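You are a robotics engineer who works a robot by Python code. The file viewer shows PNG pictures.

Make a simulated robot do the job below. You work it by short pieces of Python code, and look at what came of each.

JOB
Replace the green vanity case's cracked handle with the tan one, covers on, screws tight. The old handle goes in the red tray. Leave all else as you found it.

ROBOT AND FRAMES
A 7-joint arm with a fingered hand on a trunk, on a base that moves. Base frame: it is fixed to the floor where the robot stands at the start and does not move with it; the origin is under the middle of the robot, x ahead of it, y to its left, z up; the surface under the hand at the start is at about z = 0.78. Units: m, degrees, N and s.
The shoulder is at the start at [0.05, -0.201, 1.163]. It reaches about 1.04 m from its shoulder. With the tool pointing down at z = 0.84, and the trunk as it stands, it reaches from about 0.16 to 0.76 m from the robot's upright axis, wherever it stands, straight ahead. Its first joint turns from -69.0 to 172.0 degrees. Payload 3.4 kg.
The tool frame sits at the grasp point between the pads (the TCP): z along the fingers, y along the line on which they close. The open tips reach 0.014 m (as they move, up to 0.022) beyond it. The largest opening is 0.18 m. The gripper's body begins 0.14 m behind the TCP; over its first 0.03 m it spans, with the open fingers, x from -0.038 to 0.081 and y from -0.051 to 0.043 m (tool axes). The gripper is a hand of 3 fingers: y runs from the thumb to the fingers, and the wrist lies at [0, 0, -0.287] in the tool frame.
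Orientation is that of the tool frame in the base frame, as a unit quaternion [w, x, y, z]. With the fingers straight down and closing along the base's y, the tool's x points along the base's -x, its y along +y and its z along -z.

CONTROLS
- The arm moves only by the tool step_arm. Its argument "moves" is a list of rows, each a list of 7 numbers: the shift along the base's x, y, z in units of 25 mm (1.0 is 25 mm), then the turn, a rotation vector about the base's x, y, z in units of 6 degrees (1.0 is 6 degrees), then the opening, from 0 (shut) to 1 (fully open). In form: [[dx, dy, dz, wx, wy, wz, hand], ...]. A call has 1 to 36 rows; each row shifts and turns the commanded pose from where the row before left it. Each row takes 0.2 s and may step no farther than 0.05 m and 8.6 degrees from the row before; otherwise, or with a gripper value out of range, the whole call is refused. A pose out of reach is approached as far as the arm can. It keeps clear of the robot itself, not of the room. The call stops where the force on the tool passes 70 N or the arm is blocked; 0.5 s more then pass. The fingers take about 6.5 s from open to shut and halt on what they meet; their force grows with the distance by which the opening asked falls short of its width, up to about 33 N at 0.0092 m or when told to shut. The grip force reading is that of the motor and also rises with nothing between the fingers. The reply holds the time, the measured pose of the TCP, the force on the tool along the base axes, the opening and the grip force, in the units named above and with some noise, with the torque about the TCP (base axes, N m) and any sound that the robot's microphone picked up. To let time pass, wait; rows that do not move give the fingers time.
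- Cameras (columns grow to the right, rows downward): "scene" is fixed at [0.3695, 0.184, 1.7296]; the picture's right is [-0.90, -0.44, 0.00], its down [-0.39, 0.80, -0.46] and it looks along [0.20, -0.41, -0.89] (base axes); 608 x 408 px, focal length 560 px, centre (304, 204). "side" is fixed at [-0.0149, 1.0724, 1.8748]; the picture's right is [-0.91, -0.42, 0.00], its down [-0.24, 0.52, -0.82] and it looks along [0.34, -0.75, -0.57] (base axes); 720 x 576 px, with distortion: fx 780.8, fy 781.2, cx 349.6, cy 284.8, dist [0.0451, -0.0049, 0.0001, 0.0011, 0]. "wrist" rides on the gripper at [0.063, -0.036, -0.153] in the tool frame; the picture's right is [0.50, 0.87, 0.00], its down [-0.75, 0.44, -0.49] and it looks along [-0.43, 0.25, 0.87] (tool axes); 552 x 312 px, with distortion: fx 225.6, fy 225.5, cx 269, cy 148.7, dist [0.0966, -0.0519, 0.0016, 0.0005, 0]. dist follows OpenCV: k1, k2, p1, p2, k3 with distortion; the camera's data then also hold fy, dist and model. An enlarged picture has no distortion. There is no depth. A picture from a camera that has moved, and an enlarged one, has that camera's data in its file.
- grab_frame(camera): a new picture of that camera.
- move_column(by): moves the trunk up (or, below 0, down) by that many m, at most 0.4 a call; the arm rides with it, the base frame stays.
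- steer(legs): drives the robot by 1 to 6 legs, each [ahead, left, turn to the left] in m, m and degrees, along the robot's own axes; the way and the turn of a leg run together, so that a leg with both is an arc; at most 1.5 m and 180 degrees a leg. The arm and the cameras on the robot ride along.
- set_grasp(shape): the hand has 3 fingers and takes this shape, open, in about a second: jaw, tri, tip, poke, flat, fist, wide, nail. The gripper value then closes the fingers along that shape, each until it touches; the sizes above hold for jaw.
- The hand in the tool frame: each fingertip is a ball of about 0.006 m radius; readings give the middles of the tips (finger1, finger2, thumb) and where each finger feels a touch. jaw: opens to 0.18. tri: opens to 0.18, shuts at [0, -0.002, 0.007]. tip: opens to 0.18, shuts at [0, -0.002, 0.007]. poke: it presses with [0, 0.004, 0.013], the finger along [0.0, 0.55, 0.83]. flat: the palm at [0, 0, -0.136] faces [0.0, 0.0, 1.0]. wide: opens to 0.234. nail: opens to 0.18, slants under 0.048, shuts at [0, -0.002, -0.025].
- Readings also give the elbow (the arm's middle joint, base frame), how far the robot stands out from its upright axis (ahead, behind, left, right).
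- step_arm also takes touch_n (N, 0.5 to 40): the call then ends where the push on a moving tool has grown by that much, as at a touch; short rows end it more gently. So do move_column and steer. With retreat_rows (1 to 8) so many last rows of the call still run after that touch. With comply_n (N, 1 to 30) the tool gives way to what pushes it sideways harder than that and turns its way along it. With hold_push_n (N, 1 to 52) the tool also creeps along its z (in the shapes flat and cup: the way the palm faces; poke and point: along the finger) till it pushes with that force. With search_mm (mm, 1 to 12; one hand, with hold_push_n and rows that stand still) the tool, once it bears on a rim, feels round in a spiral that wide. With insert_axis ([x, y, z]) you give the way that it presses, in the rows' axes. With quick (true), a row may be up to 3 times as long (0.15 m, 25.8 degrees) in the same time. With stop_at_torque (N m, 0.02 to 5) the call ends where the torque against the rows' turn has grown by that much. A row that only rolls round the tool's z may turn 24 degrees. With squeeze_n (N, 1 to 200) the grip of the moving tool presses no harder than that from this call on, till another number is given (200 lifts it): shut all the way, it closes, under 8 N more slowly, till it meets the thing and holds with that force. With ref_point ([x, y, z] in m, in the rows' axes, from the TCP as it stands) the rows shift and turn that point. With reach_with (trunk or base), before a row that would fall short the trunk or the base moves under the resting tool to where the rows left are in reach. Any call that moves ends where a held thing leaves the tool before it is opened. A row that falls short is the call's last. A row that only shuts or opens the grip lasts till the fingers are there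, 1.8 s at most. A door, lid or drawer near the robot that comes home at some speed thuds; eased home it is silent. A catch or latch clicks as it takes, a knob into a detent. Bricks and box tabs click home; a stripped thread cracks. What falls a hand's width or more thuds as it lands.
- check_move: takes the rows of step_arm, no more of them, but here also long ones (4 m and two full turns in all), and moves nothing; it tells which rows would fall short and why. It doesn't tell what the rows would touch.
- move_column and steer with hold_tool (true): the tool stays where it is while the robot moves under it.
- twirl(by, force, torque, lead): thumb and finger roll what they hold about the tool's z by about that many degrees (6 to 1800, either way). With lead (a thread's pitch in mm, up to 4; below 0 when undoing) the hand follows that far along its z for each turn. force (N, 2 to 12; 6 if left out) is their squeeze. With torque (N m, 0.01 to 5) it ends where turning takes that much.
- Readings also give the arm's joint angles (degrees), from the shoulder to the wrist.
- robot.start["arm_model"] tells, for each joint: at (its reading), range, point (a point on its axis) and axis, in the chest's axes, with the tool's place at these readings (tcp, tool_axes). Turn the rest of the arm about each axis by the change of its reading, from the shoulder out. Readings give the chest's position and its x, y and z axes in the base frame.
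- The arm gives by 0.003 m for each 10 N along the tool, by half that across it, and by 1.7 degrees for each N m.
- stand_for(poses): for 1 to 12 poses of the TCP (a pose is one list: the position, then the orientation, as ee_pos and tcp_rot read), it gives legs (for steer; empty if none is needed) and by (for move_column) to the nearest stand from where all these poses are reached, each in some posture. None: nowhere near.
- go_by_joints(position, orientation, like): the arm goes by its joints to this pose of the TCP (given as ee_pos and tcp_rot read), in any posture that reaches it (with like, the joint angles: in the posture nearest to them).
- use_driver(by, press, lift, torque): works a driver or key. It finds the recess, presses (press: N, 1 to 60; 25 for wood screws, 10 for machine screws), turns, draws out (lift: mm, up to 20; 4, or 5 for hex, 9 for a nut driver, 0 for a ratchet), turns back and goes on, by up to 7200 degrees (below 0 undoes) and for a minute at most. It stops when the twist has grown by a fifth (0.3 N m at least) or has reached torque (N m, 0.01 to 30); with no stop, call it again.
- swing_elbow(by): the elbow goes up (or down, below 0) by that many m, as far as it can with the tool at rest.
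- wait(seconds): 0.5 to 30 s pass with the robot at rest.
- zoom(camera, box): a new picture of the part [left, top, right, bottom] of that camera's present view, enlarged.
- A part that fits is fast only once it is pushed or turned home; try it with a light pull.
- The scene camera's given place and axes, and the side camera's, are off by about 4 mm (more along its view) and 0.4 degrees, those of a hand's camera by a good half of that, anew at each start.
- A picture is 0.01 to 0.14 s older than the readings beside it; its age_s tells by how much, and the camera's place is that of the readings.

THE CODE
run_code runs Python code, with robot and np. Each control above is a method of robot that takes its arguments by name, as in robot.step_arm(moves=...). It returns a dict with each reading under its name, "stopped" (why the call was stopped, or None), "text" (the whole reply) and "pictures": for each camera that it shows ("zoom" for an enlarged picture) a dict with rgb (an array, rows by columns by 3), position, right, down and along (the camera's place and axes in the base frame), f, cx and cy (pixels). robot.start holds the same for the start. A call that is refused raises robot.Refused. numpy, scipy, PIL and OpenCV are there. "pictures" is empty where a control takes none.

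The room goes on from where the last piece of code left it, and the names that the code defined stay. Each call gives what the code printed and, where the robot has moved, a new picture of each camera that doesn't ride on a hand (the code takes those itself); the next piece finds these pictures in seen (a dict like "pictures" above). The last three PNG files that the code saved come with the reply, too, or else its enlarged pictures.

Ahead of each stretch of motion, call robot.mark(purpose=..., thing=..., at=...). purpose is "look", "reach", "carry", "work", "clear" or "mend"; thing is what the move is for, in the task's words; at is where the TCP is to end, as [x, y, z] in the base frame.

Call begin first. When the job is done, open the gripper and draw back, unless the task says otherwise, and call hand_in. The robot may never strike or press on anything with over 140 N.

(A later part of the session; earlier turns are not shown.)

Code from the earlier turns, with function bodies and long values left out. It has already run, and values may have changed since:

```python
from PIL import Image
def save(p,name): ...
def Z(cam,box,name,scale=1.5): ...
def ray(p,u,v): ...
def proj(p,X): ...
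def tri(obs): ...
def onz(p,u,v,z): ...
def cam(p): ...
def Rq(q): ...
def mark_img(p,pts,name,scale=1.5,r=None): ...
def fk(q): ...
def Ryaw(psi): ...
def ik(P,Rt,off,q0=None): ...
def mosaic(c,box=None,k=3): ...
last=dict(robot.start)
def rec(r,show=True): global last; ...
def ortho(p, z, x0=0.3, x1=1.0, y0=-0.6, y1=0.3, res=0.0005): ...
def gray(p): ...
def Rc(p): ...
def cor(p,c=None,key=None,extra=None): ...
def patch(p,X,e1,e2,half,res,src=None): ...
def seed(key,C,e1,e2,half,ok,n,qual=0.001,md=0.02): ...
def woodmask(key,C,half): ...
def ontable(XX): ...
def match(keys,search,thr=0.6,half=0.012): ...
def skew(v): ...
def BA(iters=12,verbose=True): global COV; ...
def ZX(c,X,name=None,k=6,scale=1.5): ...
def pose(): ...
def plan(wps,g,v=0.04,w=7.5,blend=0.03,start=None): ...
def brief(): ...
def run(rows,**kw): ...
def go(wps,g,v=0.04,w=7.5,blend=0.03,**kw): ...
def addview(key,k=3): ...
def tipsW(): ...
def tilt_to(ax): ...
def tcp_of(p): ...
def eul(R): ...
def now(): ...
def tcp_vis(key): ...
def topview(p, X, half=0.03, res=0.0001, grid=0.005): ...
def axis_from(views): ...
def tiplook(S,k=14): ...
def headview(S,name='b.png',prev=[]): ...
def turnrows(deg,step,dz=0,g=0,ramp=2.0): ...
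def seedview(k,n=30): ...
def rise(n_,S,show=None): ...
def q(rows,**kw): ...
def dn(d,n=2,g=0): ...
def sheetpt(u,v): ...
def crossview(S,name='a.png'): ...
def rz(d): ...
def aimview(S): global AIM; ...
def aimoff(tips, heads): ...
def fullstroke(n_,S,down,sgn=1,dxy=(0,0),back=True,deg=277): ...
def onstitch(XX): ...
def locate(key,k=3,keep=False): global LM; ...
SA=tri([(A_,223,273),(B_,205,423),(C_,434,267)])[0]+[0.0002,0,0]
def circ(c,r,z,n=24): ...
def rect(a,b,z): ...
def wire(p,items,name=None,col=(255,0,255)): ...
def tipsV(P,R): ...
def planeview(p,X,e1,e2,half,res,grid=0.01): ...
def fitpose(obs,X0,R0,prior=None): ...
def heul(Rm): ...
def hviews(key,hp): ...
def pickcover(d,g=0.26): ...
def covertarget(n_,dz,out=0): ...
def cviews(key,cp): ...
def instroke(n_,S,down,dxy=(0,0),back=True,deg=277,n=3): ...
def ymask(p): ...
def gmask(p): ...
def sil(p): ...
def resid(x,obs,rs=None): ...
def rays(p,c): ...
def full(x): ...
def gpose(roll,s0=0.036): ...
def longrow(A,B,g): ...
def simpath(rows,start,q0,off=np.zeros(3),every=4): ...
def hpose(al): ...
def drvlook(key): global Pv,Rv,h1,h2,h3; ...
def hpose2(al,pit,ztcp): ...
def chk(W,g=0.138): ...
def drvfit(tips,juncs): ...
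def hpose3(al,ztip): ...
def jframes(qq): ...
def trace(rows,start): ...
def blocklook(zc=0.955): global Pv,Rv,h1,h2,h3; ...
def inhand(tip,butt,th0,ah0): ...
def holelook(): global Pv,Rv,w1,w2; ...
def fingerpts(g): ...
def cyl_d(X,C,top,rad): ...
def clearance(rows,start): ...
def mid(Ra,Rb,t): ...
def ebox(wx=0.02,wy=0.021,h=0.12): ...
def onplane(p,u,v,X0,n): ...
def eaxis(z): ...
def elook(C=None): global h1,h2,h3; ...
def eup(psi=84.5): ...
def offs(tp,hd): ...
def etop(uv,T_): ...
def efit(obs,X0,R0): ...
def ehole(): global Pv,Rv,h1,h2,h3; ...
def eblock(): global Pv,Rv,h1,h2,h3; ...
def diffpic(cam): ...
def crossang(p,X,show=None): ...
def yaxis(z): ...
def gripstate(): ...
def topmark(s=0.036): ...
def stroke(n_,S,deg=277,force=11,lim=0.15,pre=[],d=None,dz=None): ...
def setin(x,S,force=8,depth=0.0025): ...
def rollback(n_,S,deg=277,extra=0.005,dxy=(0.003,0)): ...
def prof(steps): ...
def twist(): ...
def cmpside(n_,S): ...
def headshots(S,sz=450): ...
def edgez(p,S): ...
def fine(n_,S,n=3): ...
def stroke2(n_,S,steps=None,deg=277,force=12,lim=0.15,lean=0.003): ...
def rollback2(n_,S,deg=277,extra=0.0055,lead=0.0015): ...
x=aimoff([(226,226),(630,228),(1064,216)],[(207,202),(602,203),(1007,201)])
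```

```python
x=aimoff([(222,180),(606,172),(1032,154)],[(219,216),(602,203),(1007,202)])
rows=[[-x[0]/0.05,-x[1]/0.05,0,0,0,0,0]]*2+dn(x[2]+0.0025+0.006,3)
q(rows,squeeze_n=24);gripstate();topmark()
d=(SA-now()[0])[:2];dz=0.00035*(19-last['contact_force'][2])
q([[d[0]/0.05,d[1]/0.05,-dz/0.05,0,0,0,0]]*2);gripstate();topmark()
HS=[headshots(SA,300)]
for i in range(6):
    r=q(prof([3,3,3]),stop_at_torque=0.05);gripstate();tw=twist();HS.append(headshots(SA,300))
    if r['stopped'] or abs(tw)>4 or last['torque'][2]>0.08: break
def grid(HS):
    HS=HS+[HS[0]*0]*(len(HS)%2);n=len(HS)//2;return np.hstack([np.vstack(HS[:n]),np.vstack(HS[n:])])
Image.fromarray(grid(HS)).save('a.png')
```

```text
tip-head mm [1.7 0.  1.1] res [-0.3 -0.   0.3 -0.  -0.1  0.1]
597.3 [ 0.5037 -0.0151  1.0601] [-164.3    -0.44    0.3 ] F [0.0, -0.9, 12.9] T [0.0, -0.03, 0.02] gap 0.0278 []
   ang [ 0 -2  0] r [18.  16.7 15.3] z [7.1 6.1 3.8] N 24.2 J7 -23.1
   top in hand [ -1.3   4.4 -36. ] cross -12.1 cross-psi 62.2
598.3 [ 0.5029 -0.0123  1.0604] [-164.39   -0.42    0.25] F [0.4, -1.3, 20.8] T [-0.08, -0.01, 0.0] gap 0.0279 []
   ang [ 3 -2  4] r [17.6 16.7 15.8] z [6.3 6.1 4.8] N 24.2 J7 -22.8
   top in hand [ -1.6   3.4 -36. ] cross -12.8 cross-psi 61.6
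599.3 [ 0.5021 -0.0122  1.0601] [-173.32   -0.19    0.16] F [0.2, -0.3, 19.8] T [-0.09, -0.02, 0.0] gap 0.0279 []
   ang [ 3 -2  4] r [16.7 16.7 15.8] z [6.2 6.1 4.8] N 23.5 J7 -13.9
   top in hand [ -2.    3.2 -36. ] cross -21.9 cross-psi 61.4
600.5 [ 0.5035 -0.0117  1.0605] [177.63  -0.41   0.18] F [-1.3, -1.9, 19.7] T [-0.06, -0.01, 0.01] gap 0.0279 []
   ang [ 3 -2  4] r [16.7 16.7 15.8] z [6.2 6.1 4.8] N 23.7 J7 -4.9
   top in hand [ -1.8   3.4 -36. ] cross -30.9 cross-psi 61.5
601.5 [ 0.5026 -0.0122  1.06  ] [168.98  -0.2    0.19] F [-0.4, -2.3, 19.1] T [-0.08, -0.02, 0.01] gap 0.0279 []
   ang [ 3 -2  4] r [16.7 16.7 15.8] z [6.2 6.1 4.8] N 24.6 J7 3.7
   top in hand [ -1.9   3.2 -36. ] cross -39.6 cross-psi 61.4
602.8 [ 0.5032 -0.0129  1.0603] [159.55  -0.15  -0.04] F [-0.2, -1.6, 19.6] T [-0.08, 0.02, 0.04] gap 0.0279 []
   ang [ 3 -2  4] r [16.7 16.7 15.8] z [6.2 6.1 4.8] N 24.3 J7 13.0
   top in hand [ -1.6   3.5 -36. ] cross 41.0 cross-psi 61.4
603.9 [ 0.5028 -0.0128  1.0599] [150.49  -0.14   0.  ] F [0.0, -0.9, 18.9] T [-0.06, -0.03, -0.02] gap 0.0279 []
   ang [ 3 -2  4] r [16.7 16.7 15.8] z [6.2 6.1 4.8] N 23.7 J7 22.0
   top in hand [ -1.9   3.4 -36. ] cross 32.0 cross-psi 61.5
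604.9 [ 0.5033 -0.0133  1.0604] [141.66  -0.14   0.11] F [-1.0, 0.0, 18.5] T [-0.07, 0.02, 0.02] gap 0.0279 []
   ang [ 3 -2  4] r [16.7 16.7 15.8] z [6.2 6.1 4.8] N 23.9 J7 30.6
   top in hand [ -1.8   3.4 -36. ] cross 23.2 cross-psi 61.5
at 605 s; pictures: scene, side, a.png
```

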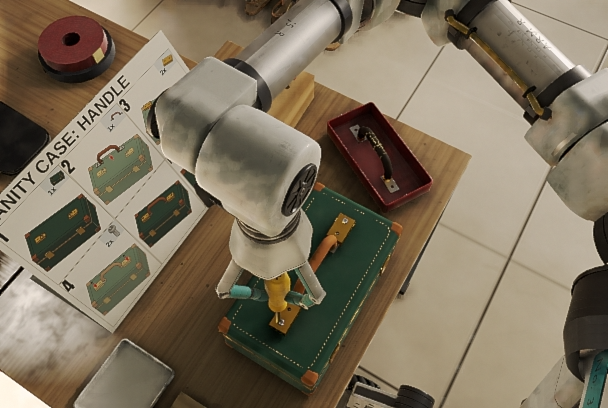

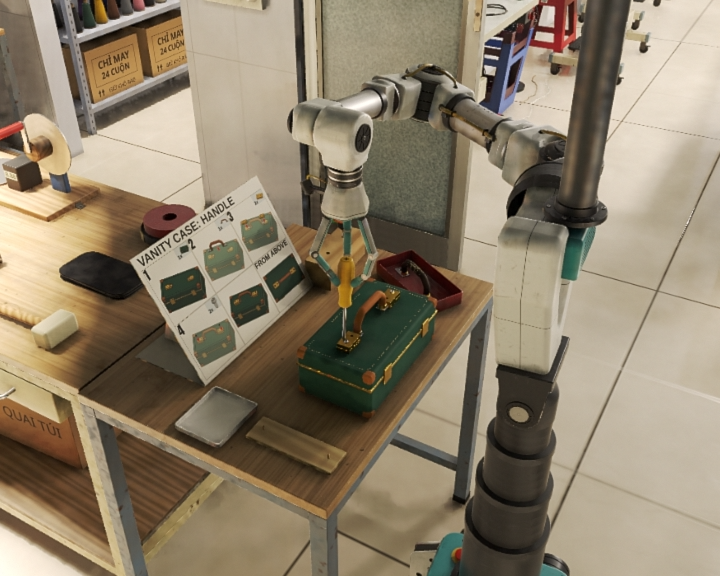

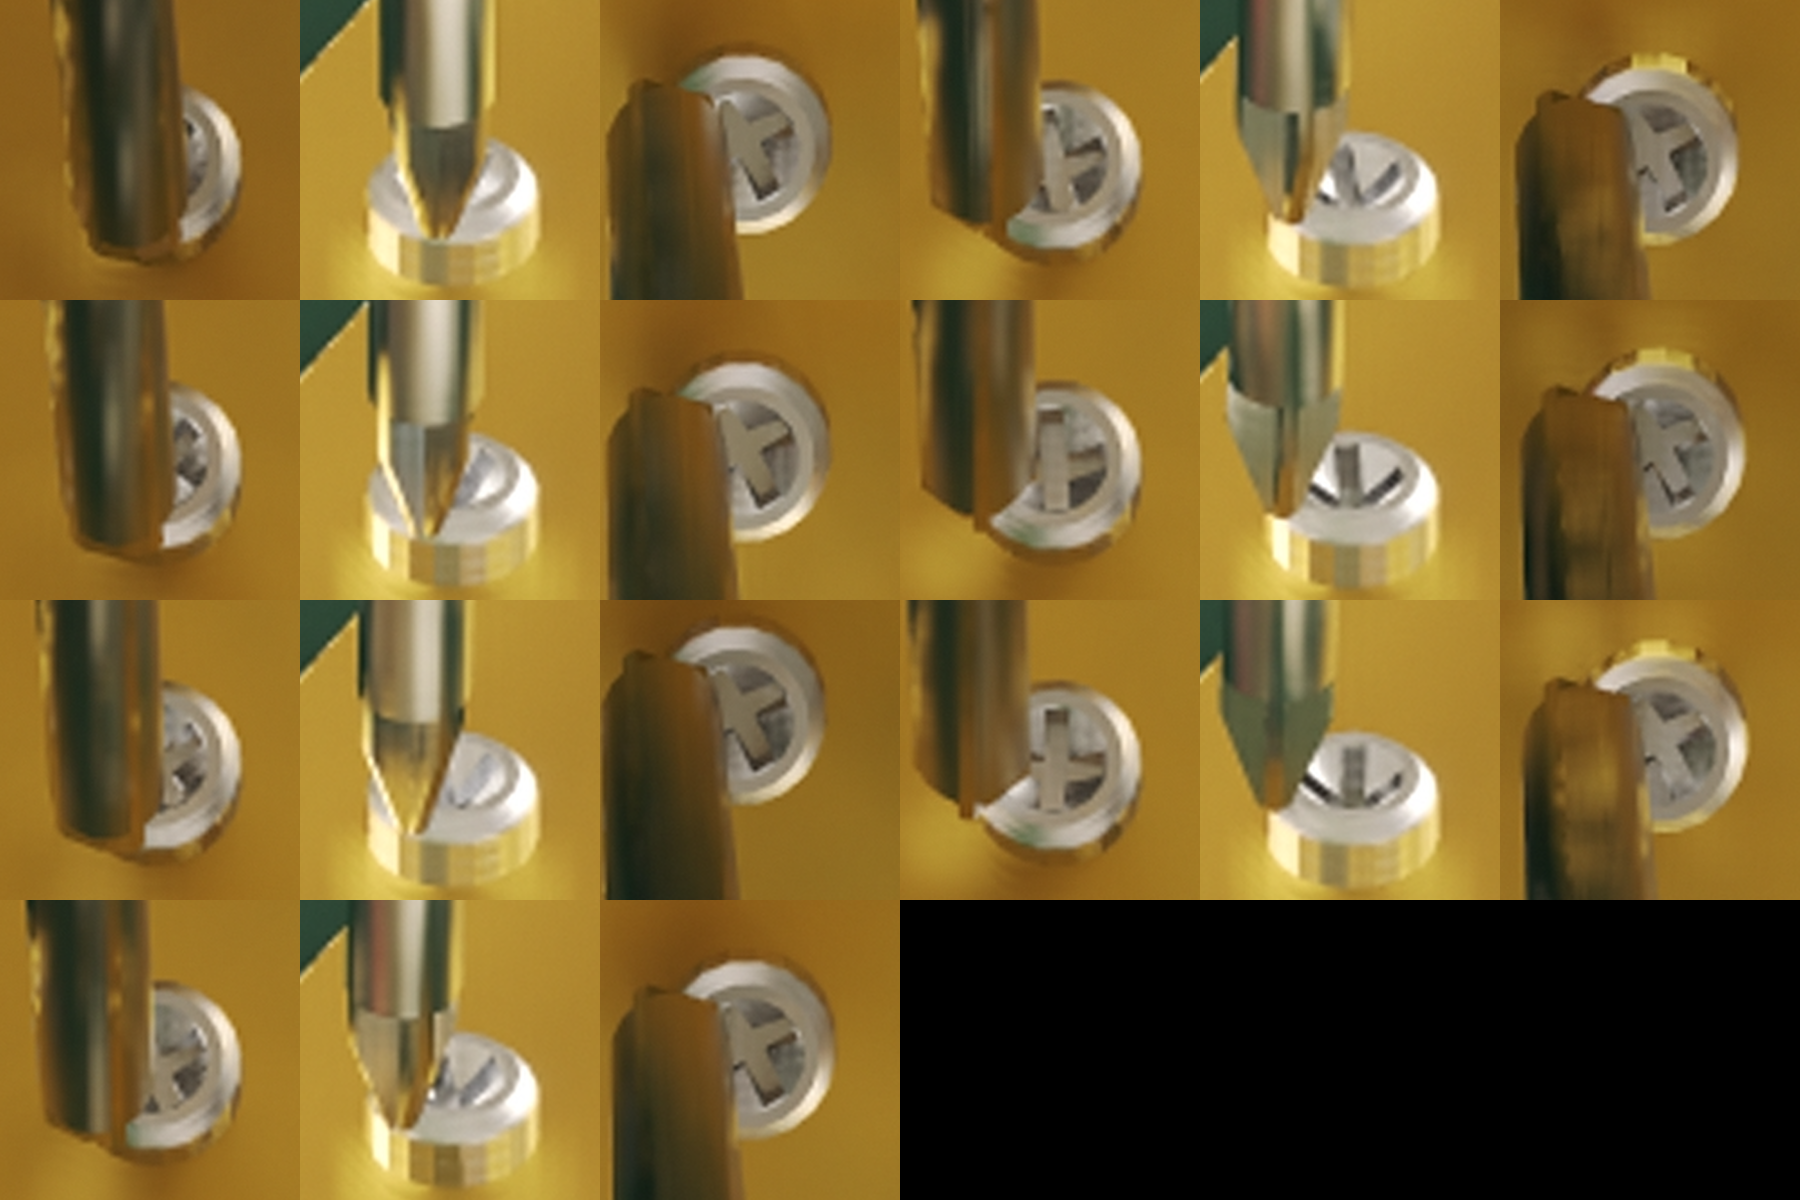

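```python
P,R=now();a=np.radians(eul(R)[0]+90);d=0.004*np.array([np.cos(a),np.sin(a)])
q(dn(-0.0095,3)+[[d[0]/0.025,d[1]/0.025,0,0,0,0,0]],squeeze_n=16);gripstate();topmark();h=rise('A',SA);print(h);aimview(SA)
```

```text
607.0 [ 0.5012 -0.0156  1.0615] [141.49   0.01   0.11] F [0.5, 0.4, 1.5] T [0.02, -0.04, 0.03] gap 0.0275 []
   ang [ 2 -2  1] r [17.  15.8 17.3] z [6.8 7.  4.4] N 16.1 J7 31.3
   top in hand [ -1.3   3.6 -36. ] cross 22.9 cross-psi 61.4
(-0.0004, -0.0001, 0.84)
at 607 s; pictures: scene, side, a.png
```

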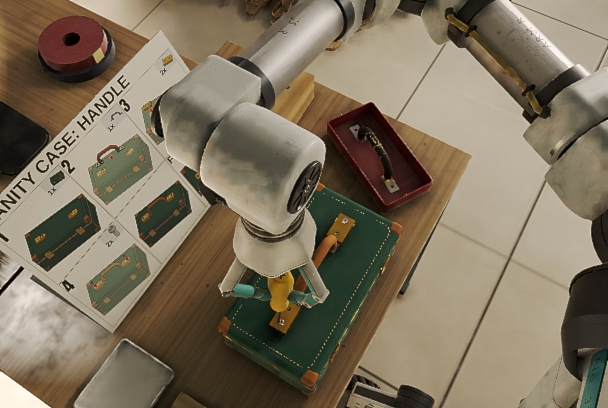

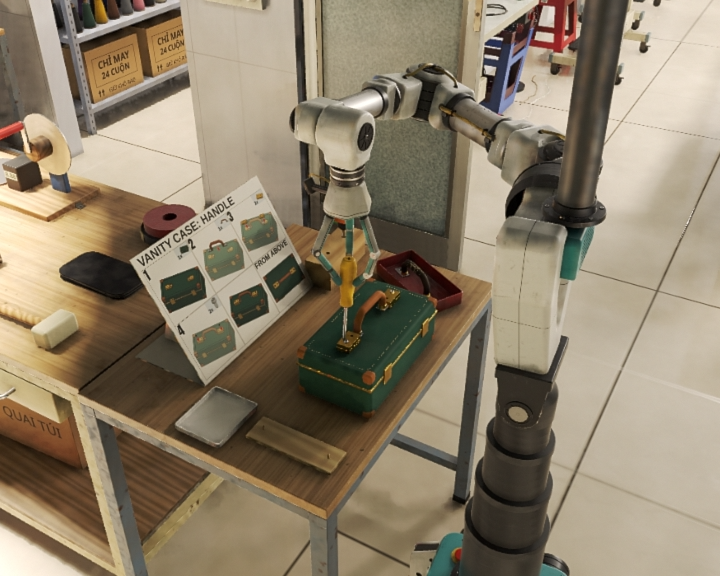

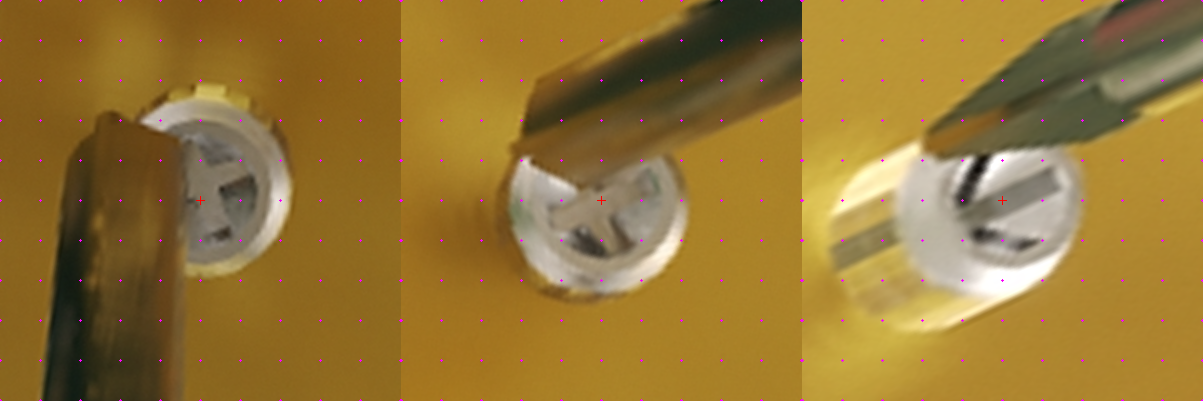

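```python
import inspect
robot.mark(purpose='work',thing='left screw of the tan handle',at=[0.5034,-0.0125,1.057])
r=q(dn(-0.004,2));gripstate()
aimview(SA)
```

```text
608.0 [ 0.5006 -0.0153  1.0646] [141.59   0.04   0.17] F [0.0, 0.8, -0.6] T [0.01, -0.01, -0.01] gap 0.0275 []
   ang [ 2 -2  1] r [17.  15.8 17.3] z [6.8 7.  4.4] N 16.1 J7 31.1
at 608 s; pictures: scene, side, a.png
```

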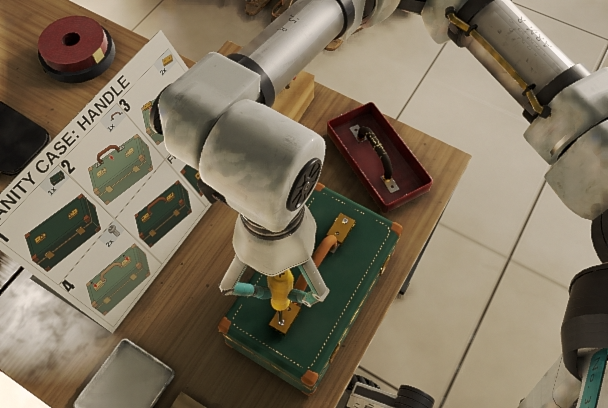

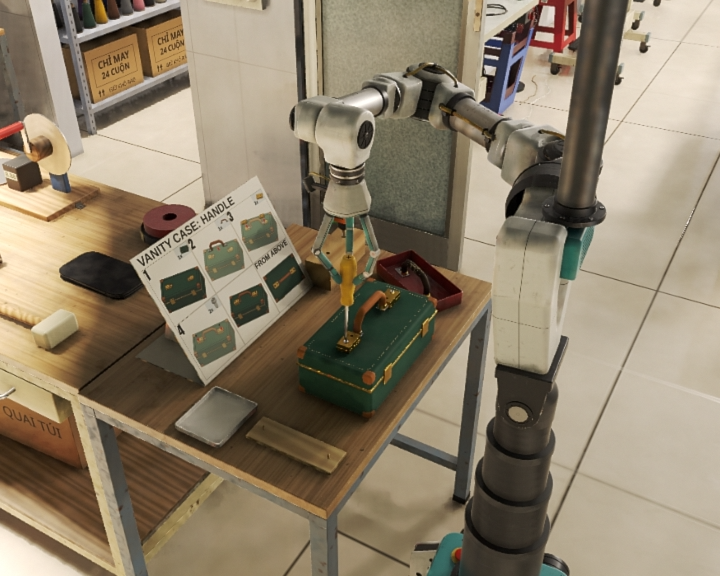

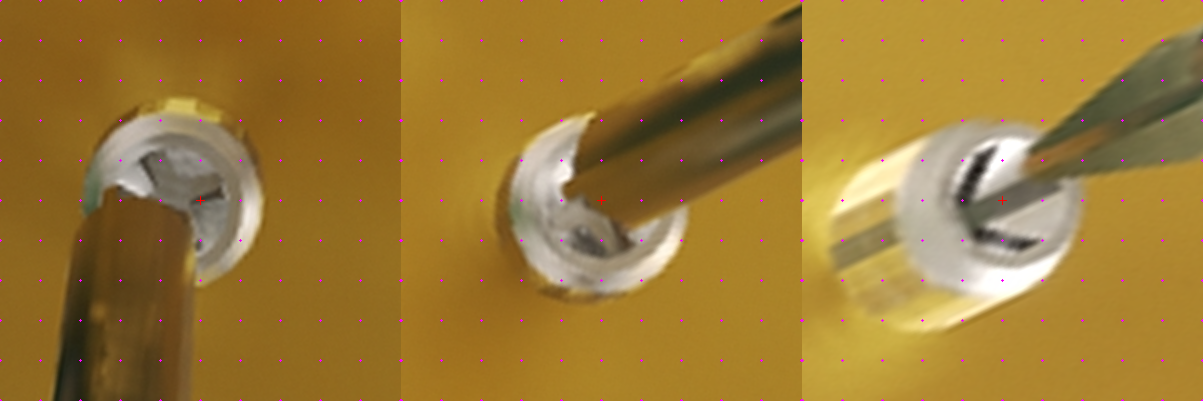

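```python
x=aimoff([(150,195),(585,213),(1036,163)],[(177,187),(600,203),(1007,200)])
x2=aimoff([(150,210),(595,208),(1036,163)],[(177,187),(600,203),(1007,200)])
for z in AIM[1]:
    v=SA-z['position'];print(v[:2]/-v[2])
```

```text
tip-head mm [-0.1  1.3  2.6] res [-0.3  0.1  0.8 -0.  -0.6 -0.1]
tip-head mm [-0.3  1.2  2.7] res [ 0.3  0.   0.4  0.3 -0.7 -0.4]
[-0.2203  0.0502]
[ 0.1607 -0.2374]
[ 0.5366 -1.1225]
at 608 s; pictures: none, as the robot has not moved
```

```python
setin(np.array([-0.0002,0.0012,0.0026]),SA,force=8)
Image.fromarray(headshots(SA)).save('a.png')
```

```text
609.3 [ 0.5011 -0.0166  1.0596] [141.58   0.     0.06] F [0.4, -0.4, 5.7] T [-0.01, 0.0, 0.0] gap 0.0276 []
   ang [ 2 -5  1] r [17.  16.3 17.3] z [6.8 6.5 4.4] N 15.8 J7 31.0
   top in hand [ -1.1   2.8 -36. ] cross 22.8 cross-psi 61.2
at 609 s; pictures: scene, side, a.png
```

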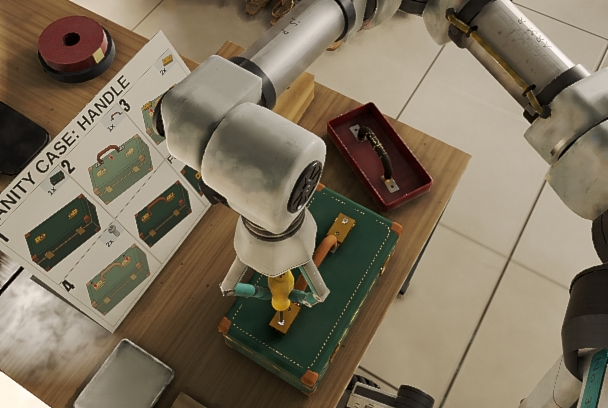

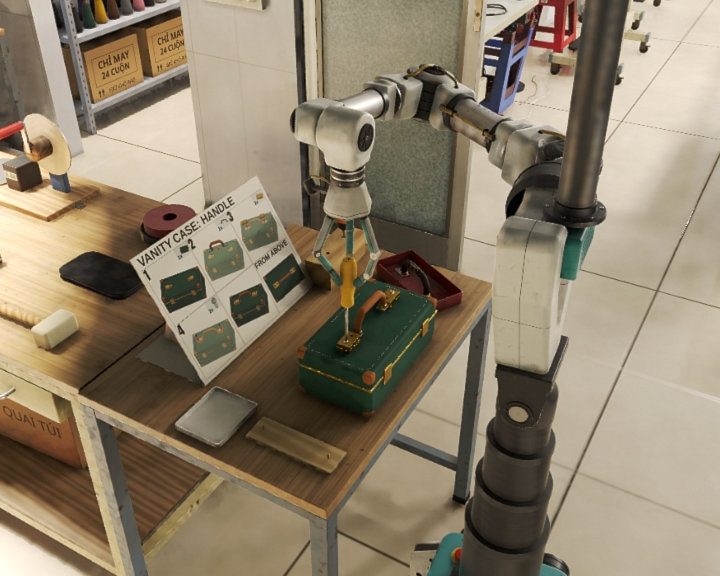

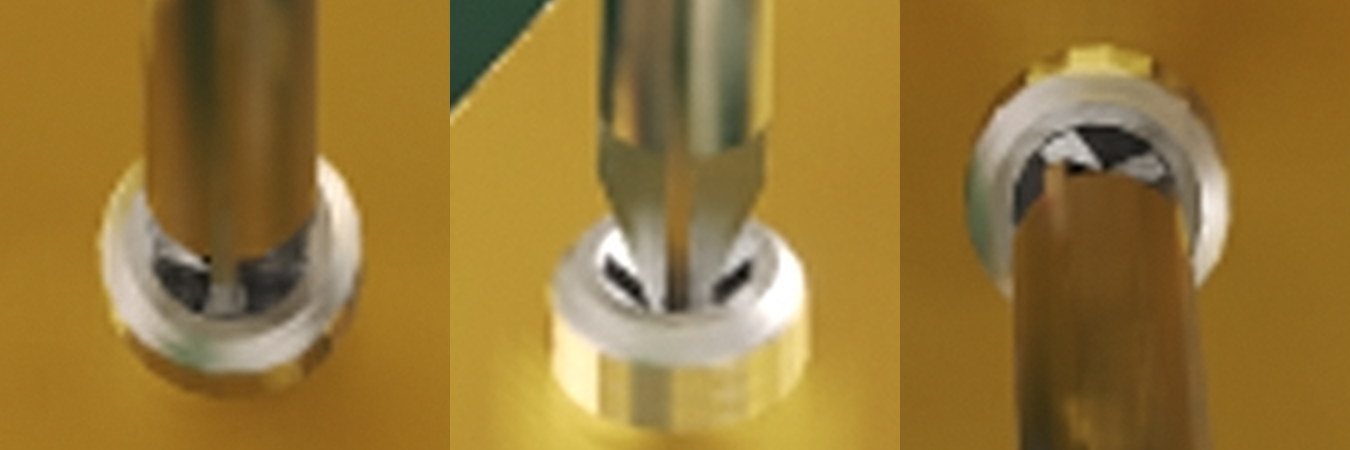

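```python
P,R=now();d=(SA-P)[:2]
rows=[[d[0]/0.075,d[1]/0.075,0,0,0,0,0]]*3+dn(0.00035*(19-5.7),4)+[[0,0,0,0,0,0,0]]*2
r=q(rows,squeeze_n=24);gripstate();topmark();print(rise('A',SA))
HS=[headshots(SA,300)];Image.fromarray(headshots(SA)).save('a.png')
```

```text
611.2 [ 0.5027 -0.0138  1.0578] [141.45  -0.06   0.01] F [0.0, -1.2, 13.9] T [-0.1, 0.03, -0.01] gap 0.0279 ['mean force: [-0.31, -0.85, 14.22]']
   ang [-2 -3  3] r [17.4 16.  16.3] z [5.9 6.2 4.1] N 24.0 J7 30.9
   top in hand [ -1.2   2.2 -36. ] cross 23.5 cross-psi 62.1
(-0.00030000000000000003, -0.0002, 0.9)
at 611 s; pictures: scene, side, a.png
```

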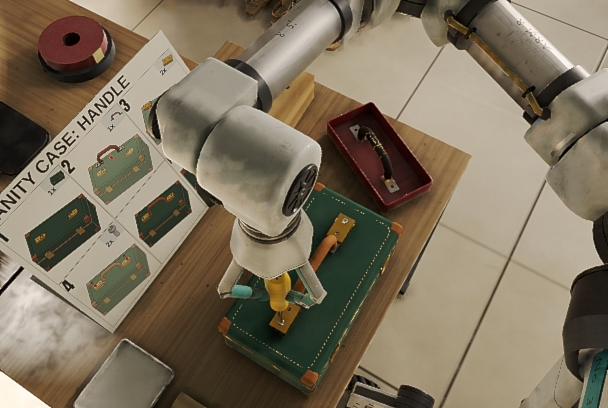

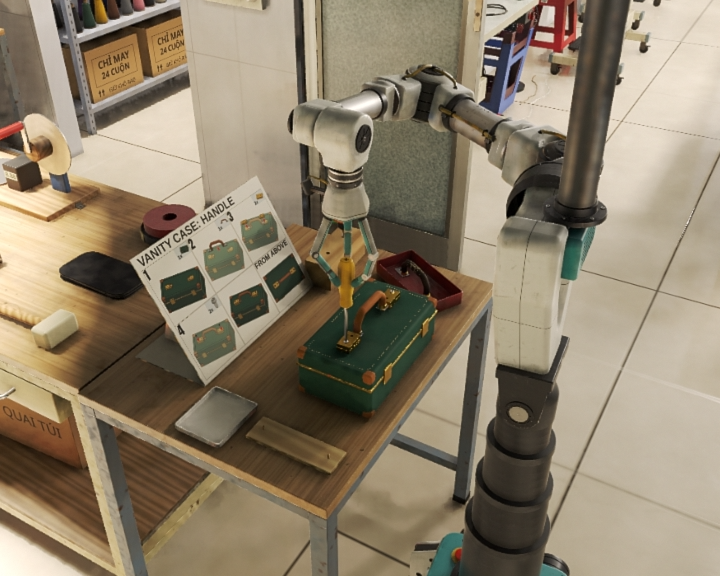

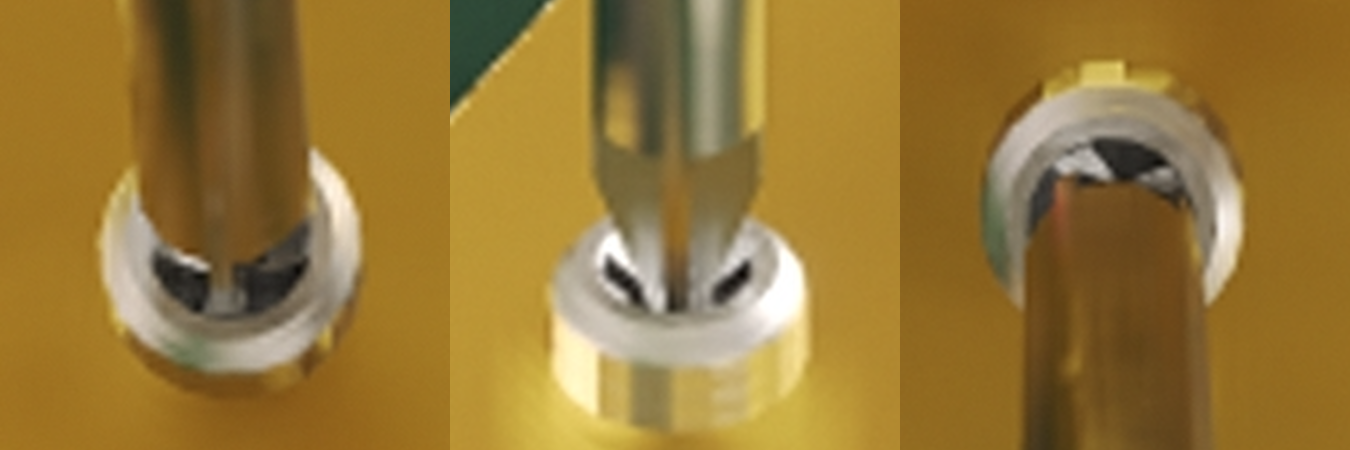

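```python
r=q(dn(0.0024,2)+prof([2,4,5,5,5,5,5,4,3])+[[0]*7]*2,stop_at_torque=0.3);gripstate();topmark();print(rise('A',SA))
HS.append(headshots(SA,300));Image.fromarray(np.vstack(HS)).save('a.png')
```

```text
613.9 [ 0.5036 -0.0119  1.0577] [103.82  -0.07   0.09] F [0.1, 0.2, 19.2] T [-0.05, 0.1, 0.03] gap 0.0279 ['mean force: [-0.61, -0.18, 19.7]']
   ang [ 4 -4  3] r [16.4 16.9 16.3] z [6.6 6.6 4.1] N 24.4 J7 68.4
   top in hand [ -2.3   1.8 -36. ] cross -15.4 cross-psi 60.8
(-0.0001, 0.0, 0.96)
at 614 s; pictures: scene, side, a.png
```

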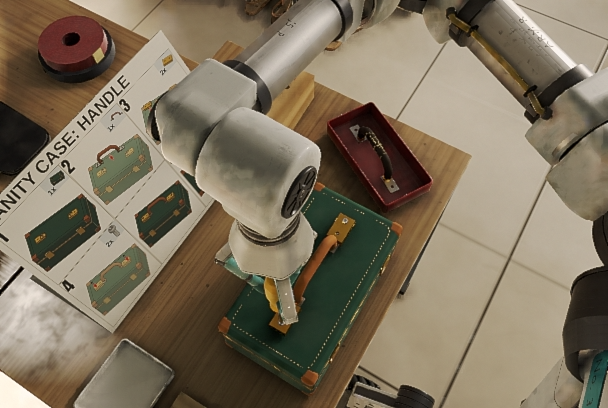

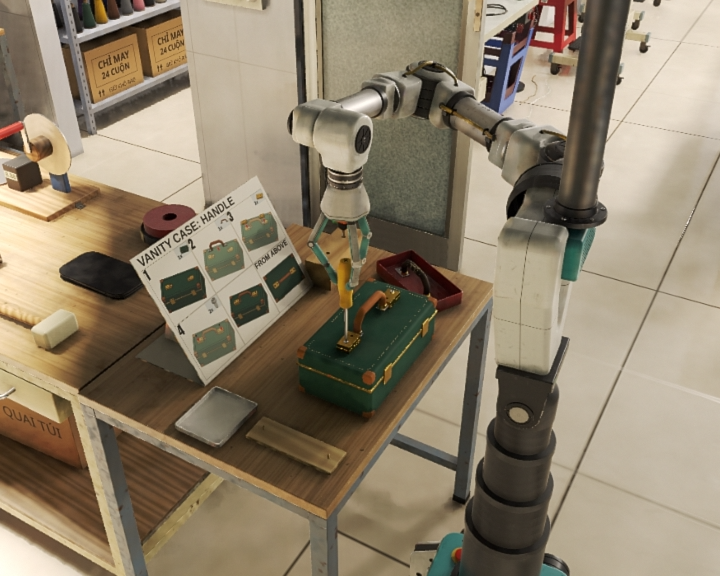

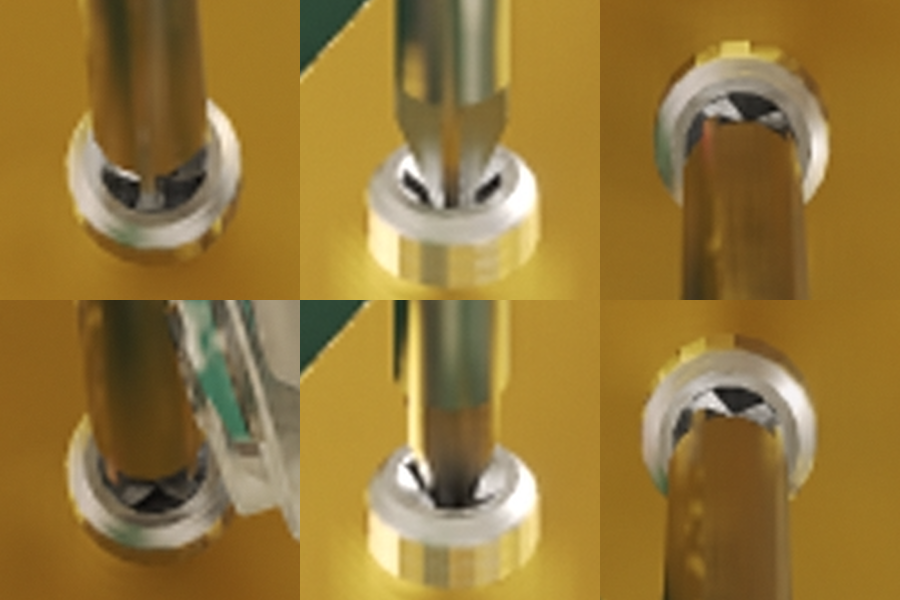

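```python
r=q(prof([2,4,5,5,5,5,5,5,5,4,3])+[[0]*7]*2,stop_at_torque=0.3);gripstate();topmark();print(rise('A',SA))
HS.append(headshots(SA,300));Image.fromarray(np.vstack(HS)).save('a.png')
```

```text
617.0 [ 0.5011 -0.0135  1.0569] [55.72  0.04  0.44] F [-0.9, -0.3, 20.2] T [0.02, 0.1, -0.03] gap 0.0279 ['mean force: [-0.92, 0.25, 18.91]']
   ang [ 4 -4  3] r [16.4 16.9 16.3] z [6.6 6.6 4.1] N 23.7 J7 116.2
   top in hand [ -2.2   2.3 -36. ] cross 26.7 cross-psi 61.0
(-0.0004, -0.0001, 0.92)
at 617 s; pictures: scene, side, a.png
```

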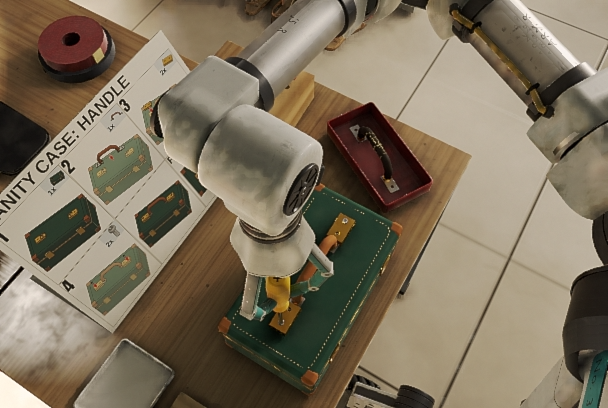

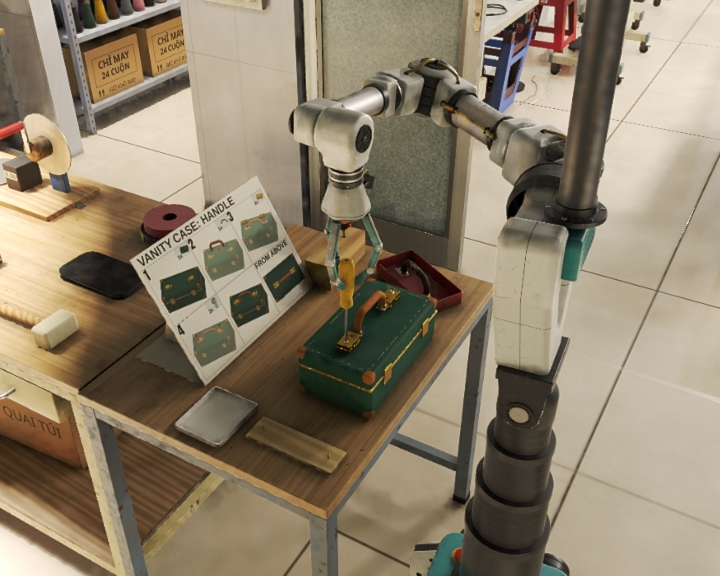

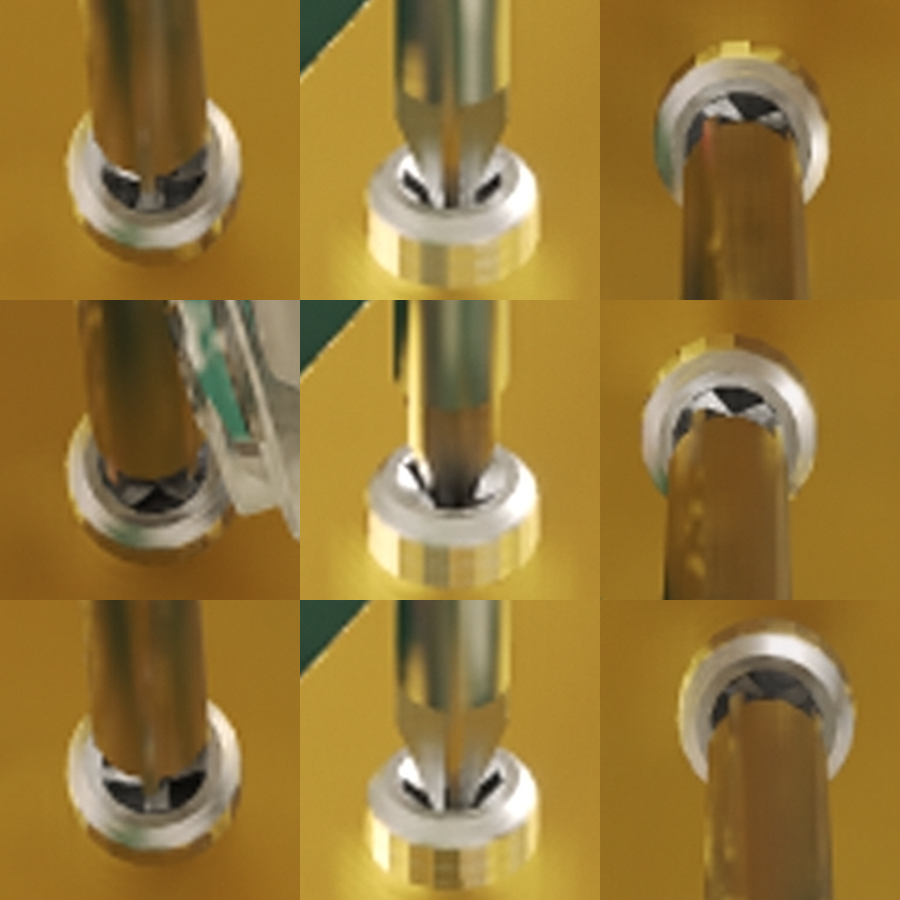

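```python
r=q(prof([2,4,5,5,5,5,5,5,5,4,3])+[[0]*7]*2,stop_at_torque=0.3);gripstate();topmark();print(rise('A',SA))
HS.append(headshots(SA,300));Image.fromarray(grid(HS)).save('a.png')
```

```text
619.9 [ 0.5023 -0.0117  1.0569] [7.63 0.02 0.3 ] F [-0.1, 0.6, 19.4] T [0.05, 0.0, 0.03] gap 0.0279 ['mean force: [0.18, 0.71, 18.99]']
   ang [ 4 -4  3] r [16.4 16.9 16.3] z [6.6 6.6 4.1] N 24.1 J7 164.0
   top in hand [ -2.1   2.3 -36. ] cross -21.8 cross-psi 60.6
(-0.00030000000000000003, -0.0001, 0.95)
at 620 s; pictures: scene, side, a.png
```

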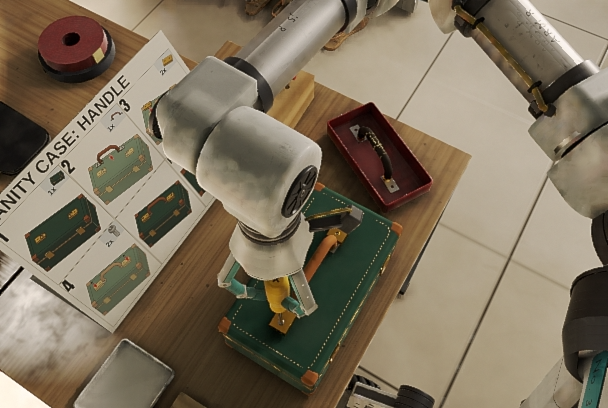

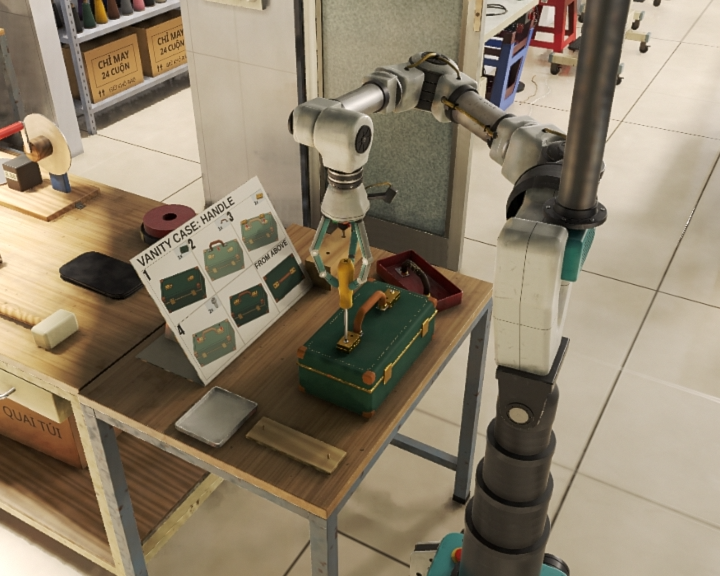

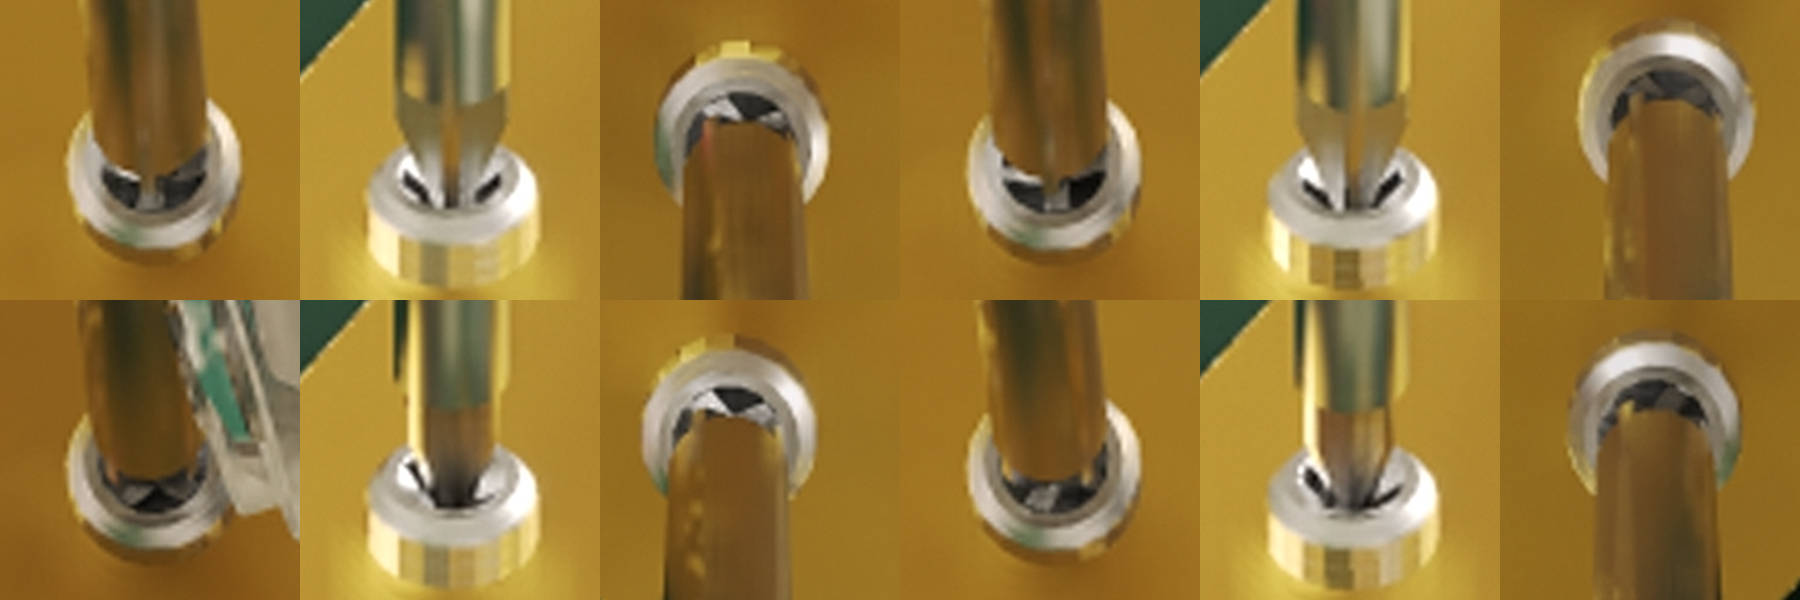

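```python
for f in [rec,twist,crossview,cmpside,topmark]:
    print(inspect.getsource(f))
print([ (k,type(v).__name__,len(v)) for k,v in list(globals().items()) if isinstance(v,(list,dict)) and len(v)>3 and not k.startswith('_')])
print(twist())
```

```text
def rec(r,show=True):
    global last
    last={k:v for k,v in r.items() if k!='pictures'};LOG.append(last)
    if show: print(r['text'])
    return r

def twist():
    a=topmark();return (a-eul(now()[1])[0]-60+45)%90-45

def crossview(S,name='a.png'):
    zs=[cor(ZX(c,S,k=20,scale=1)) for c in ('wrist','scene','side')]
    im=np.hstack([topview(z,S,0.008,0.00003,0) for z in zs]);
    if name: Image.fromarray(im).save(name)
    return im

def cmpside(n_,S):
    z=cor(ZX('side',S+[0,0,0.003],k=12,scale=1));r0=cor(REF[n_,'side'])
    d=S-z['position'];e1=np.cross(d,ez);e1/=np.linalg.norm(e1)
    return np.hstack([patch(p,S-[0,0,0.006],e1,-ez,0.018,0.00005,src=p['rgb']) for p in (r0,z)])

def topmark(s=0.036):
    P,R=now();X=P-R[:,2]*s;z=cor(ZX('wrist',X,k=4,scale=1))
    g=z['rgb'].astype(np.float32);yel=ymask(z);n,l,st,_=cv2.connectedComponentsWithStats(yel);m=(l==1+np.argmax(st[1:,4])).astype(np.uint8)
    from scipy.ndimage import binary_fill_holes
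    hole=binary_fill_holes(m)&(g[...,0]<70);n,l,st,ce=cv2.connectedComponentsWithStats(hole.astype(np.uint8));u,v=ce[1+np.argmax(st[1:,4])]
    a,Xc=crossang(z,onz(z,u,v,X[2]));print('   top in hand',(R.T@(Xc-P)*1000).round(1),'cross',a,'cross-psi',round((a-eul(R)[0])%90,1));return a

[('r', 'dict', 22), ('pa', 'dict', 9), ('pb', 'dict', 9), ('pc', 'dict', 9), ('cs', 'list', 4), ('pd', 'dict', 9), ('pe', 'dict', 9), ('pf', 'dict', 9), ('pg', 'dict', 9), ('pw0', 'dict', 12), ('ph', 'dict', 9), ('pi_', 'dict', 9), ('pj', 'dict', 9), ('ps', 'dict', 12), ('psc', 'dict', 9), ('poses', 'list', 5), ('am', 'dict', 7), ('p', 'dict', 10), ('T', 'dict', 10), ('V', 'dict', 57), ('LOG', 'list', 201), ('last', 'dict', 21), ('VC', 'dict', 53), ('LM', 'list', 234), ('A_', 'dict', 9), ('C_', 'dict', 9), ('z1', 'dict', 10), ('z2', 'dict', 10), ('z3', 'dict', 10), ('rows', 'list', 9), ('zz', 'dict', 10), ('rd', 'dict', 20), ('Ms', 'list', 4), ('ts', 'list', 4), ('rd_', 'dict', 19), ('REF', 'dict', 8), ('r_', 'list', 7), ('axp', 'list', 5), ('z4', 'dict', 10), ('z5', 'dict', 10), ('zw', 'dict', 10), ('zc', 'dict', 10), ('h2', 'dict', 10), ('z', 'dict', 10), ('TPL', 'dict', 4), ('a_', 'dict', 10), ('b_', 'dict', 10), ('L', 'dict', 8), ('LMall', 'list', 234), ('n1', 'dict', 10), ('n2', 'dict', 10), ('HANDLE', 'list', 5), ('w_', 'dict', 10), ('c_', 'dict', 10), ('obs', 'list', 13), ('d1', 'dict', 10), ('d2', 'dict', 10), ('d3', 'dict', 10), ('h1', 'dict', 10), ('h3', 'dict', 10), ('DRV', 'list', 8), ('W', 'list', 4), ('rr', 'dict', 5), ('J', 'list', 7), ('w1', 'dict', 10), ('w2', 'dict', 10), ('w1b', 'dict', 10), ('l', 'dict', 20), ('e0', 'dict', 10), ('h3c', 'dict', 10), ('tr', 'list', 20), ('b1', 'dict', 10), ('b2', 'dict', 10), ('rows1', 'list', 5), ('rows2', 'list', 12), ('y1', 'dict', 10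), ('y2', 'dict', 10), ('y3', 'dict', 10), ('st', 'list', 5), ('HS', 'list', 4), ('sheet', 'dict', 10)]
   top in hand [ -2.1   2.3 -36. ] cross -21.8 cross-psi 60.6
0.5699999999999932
at 620 s; pictures: 2556_zoom.png
```

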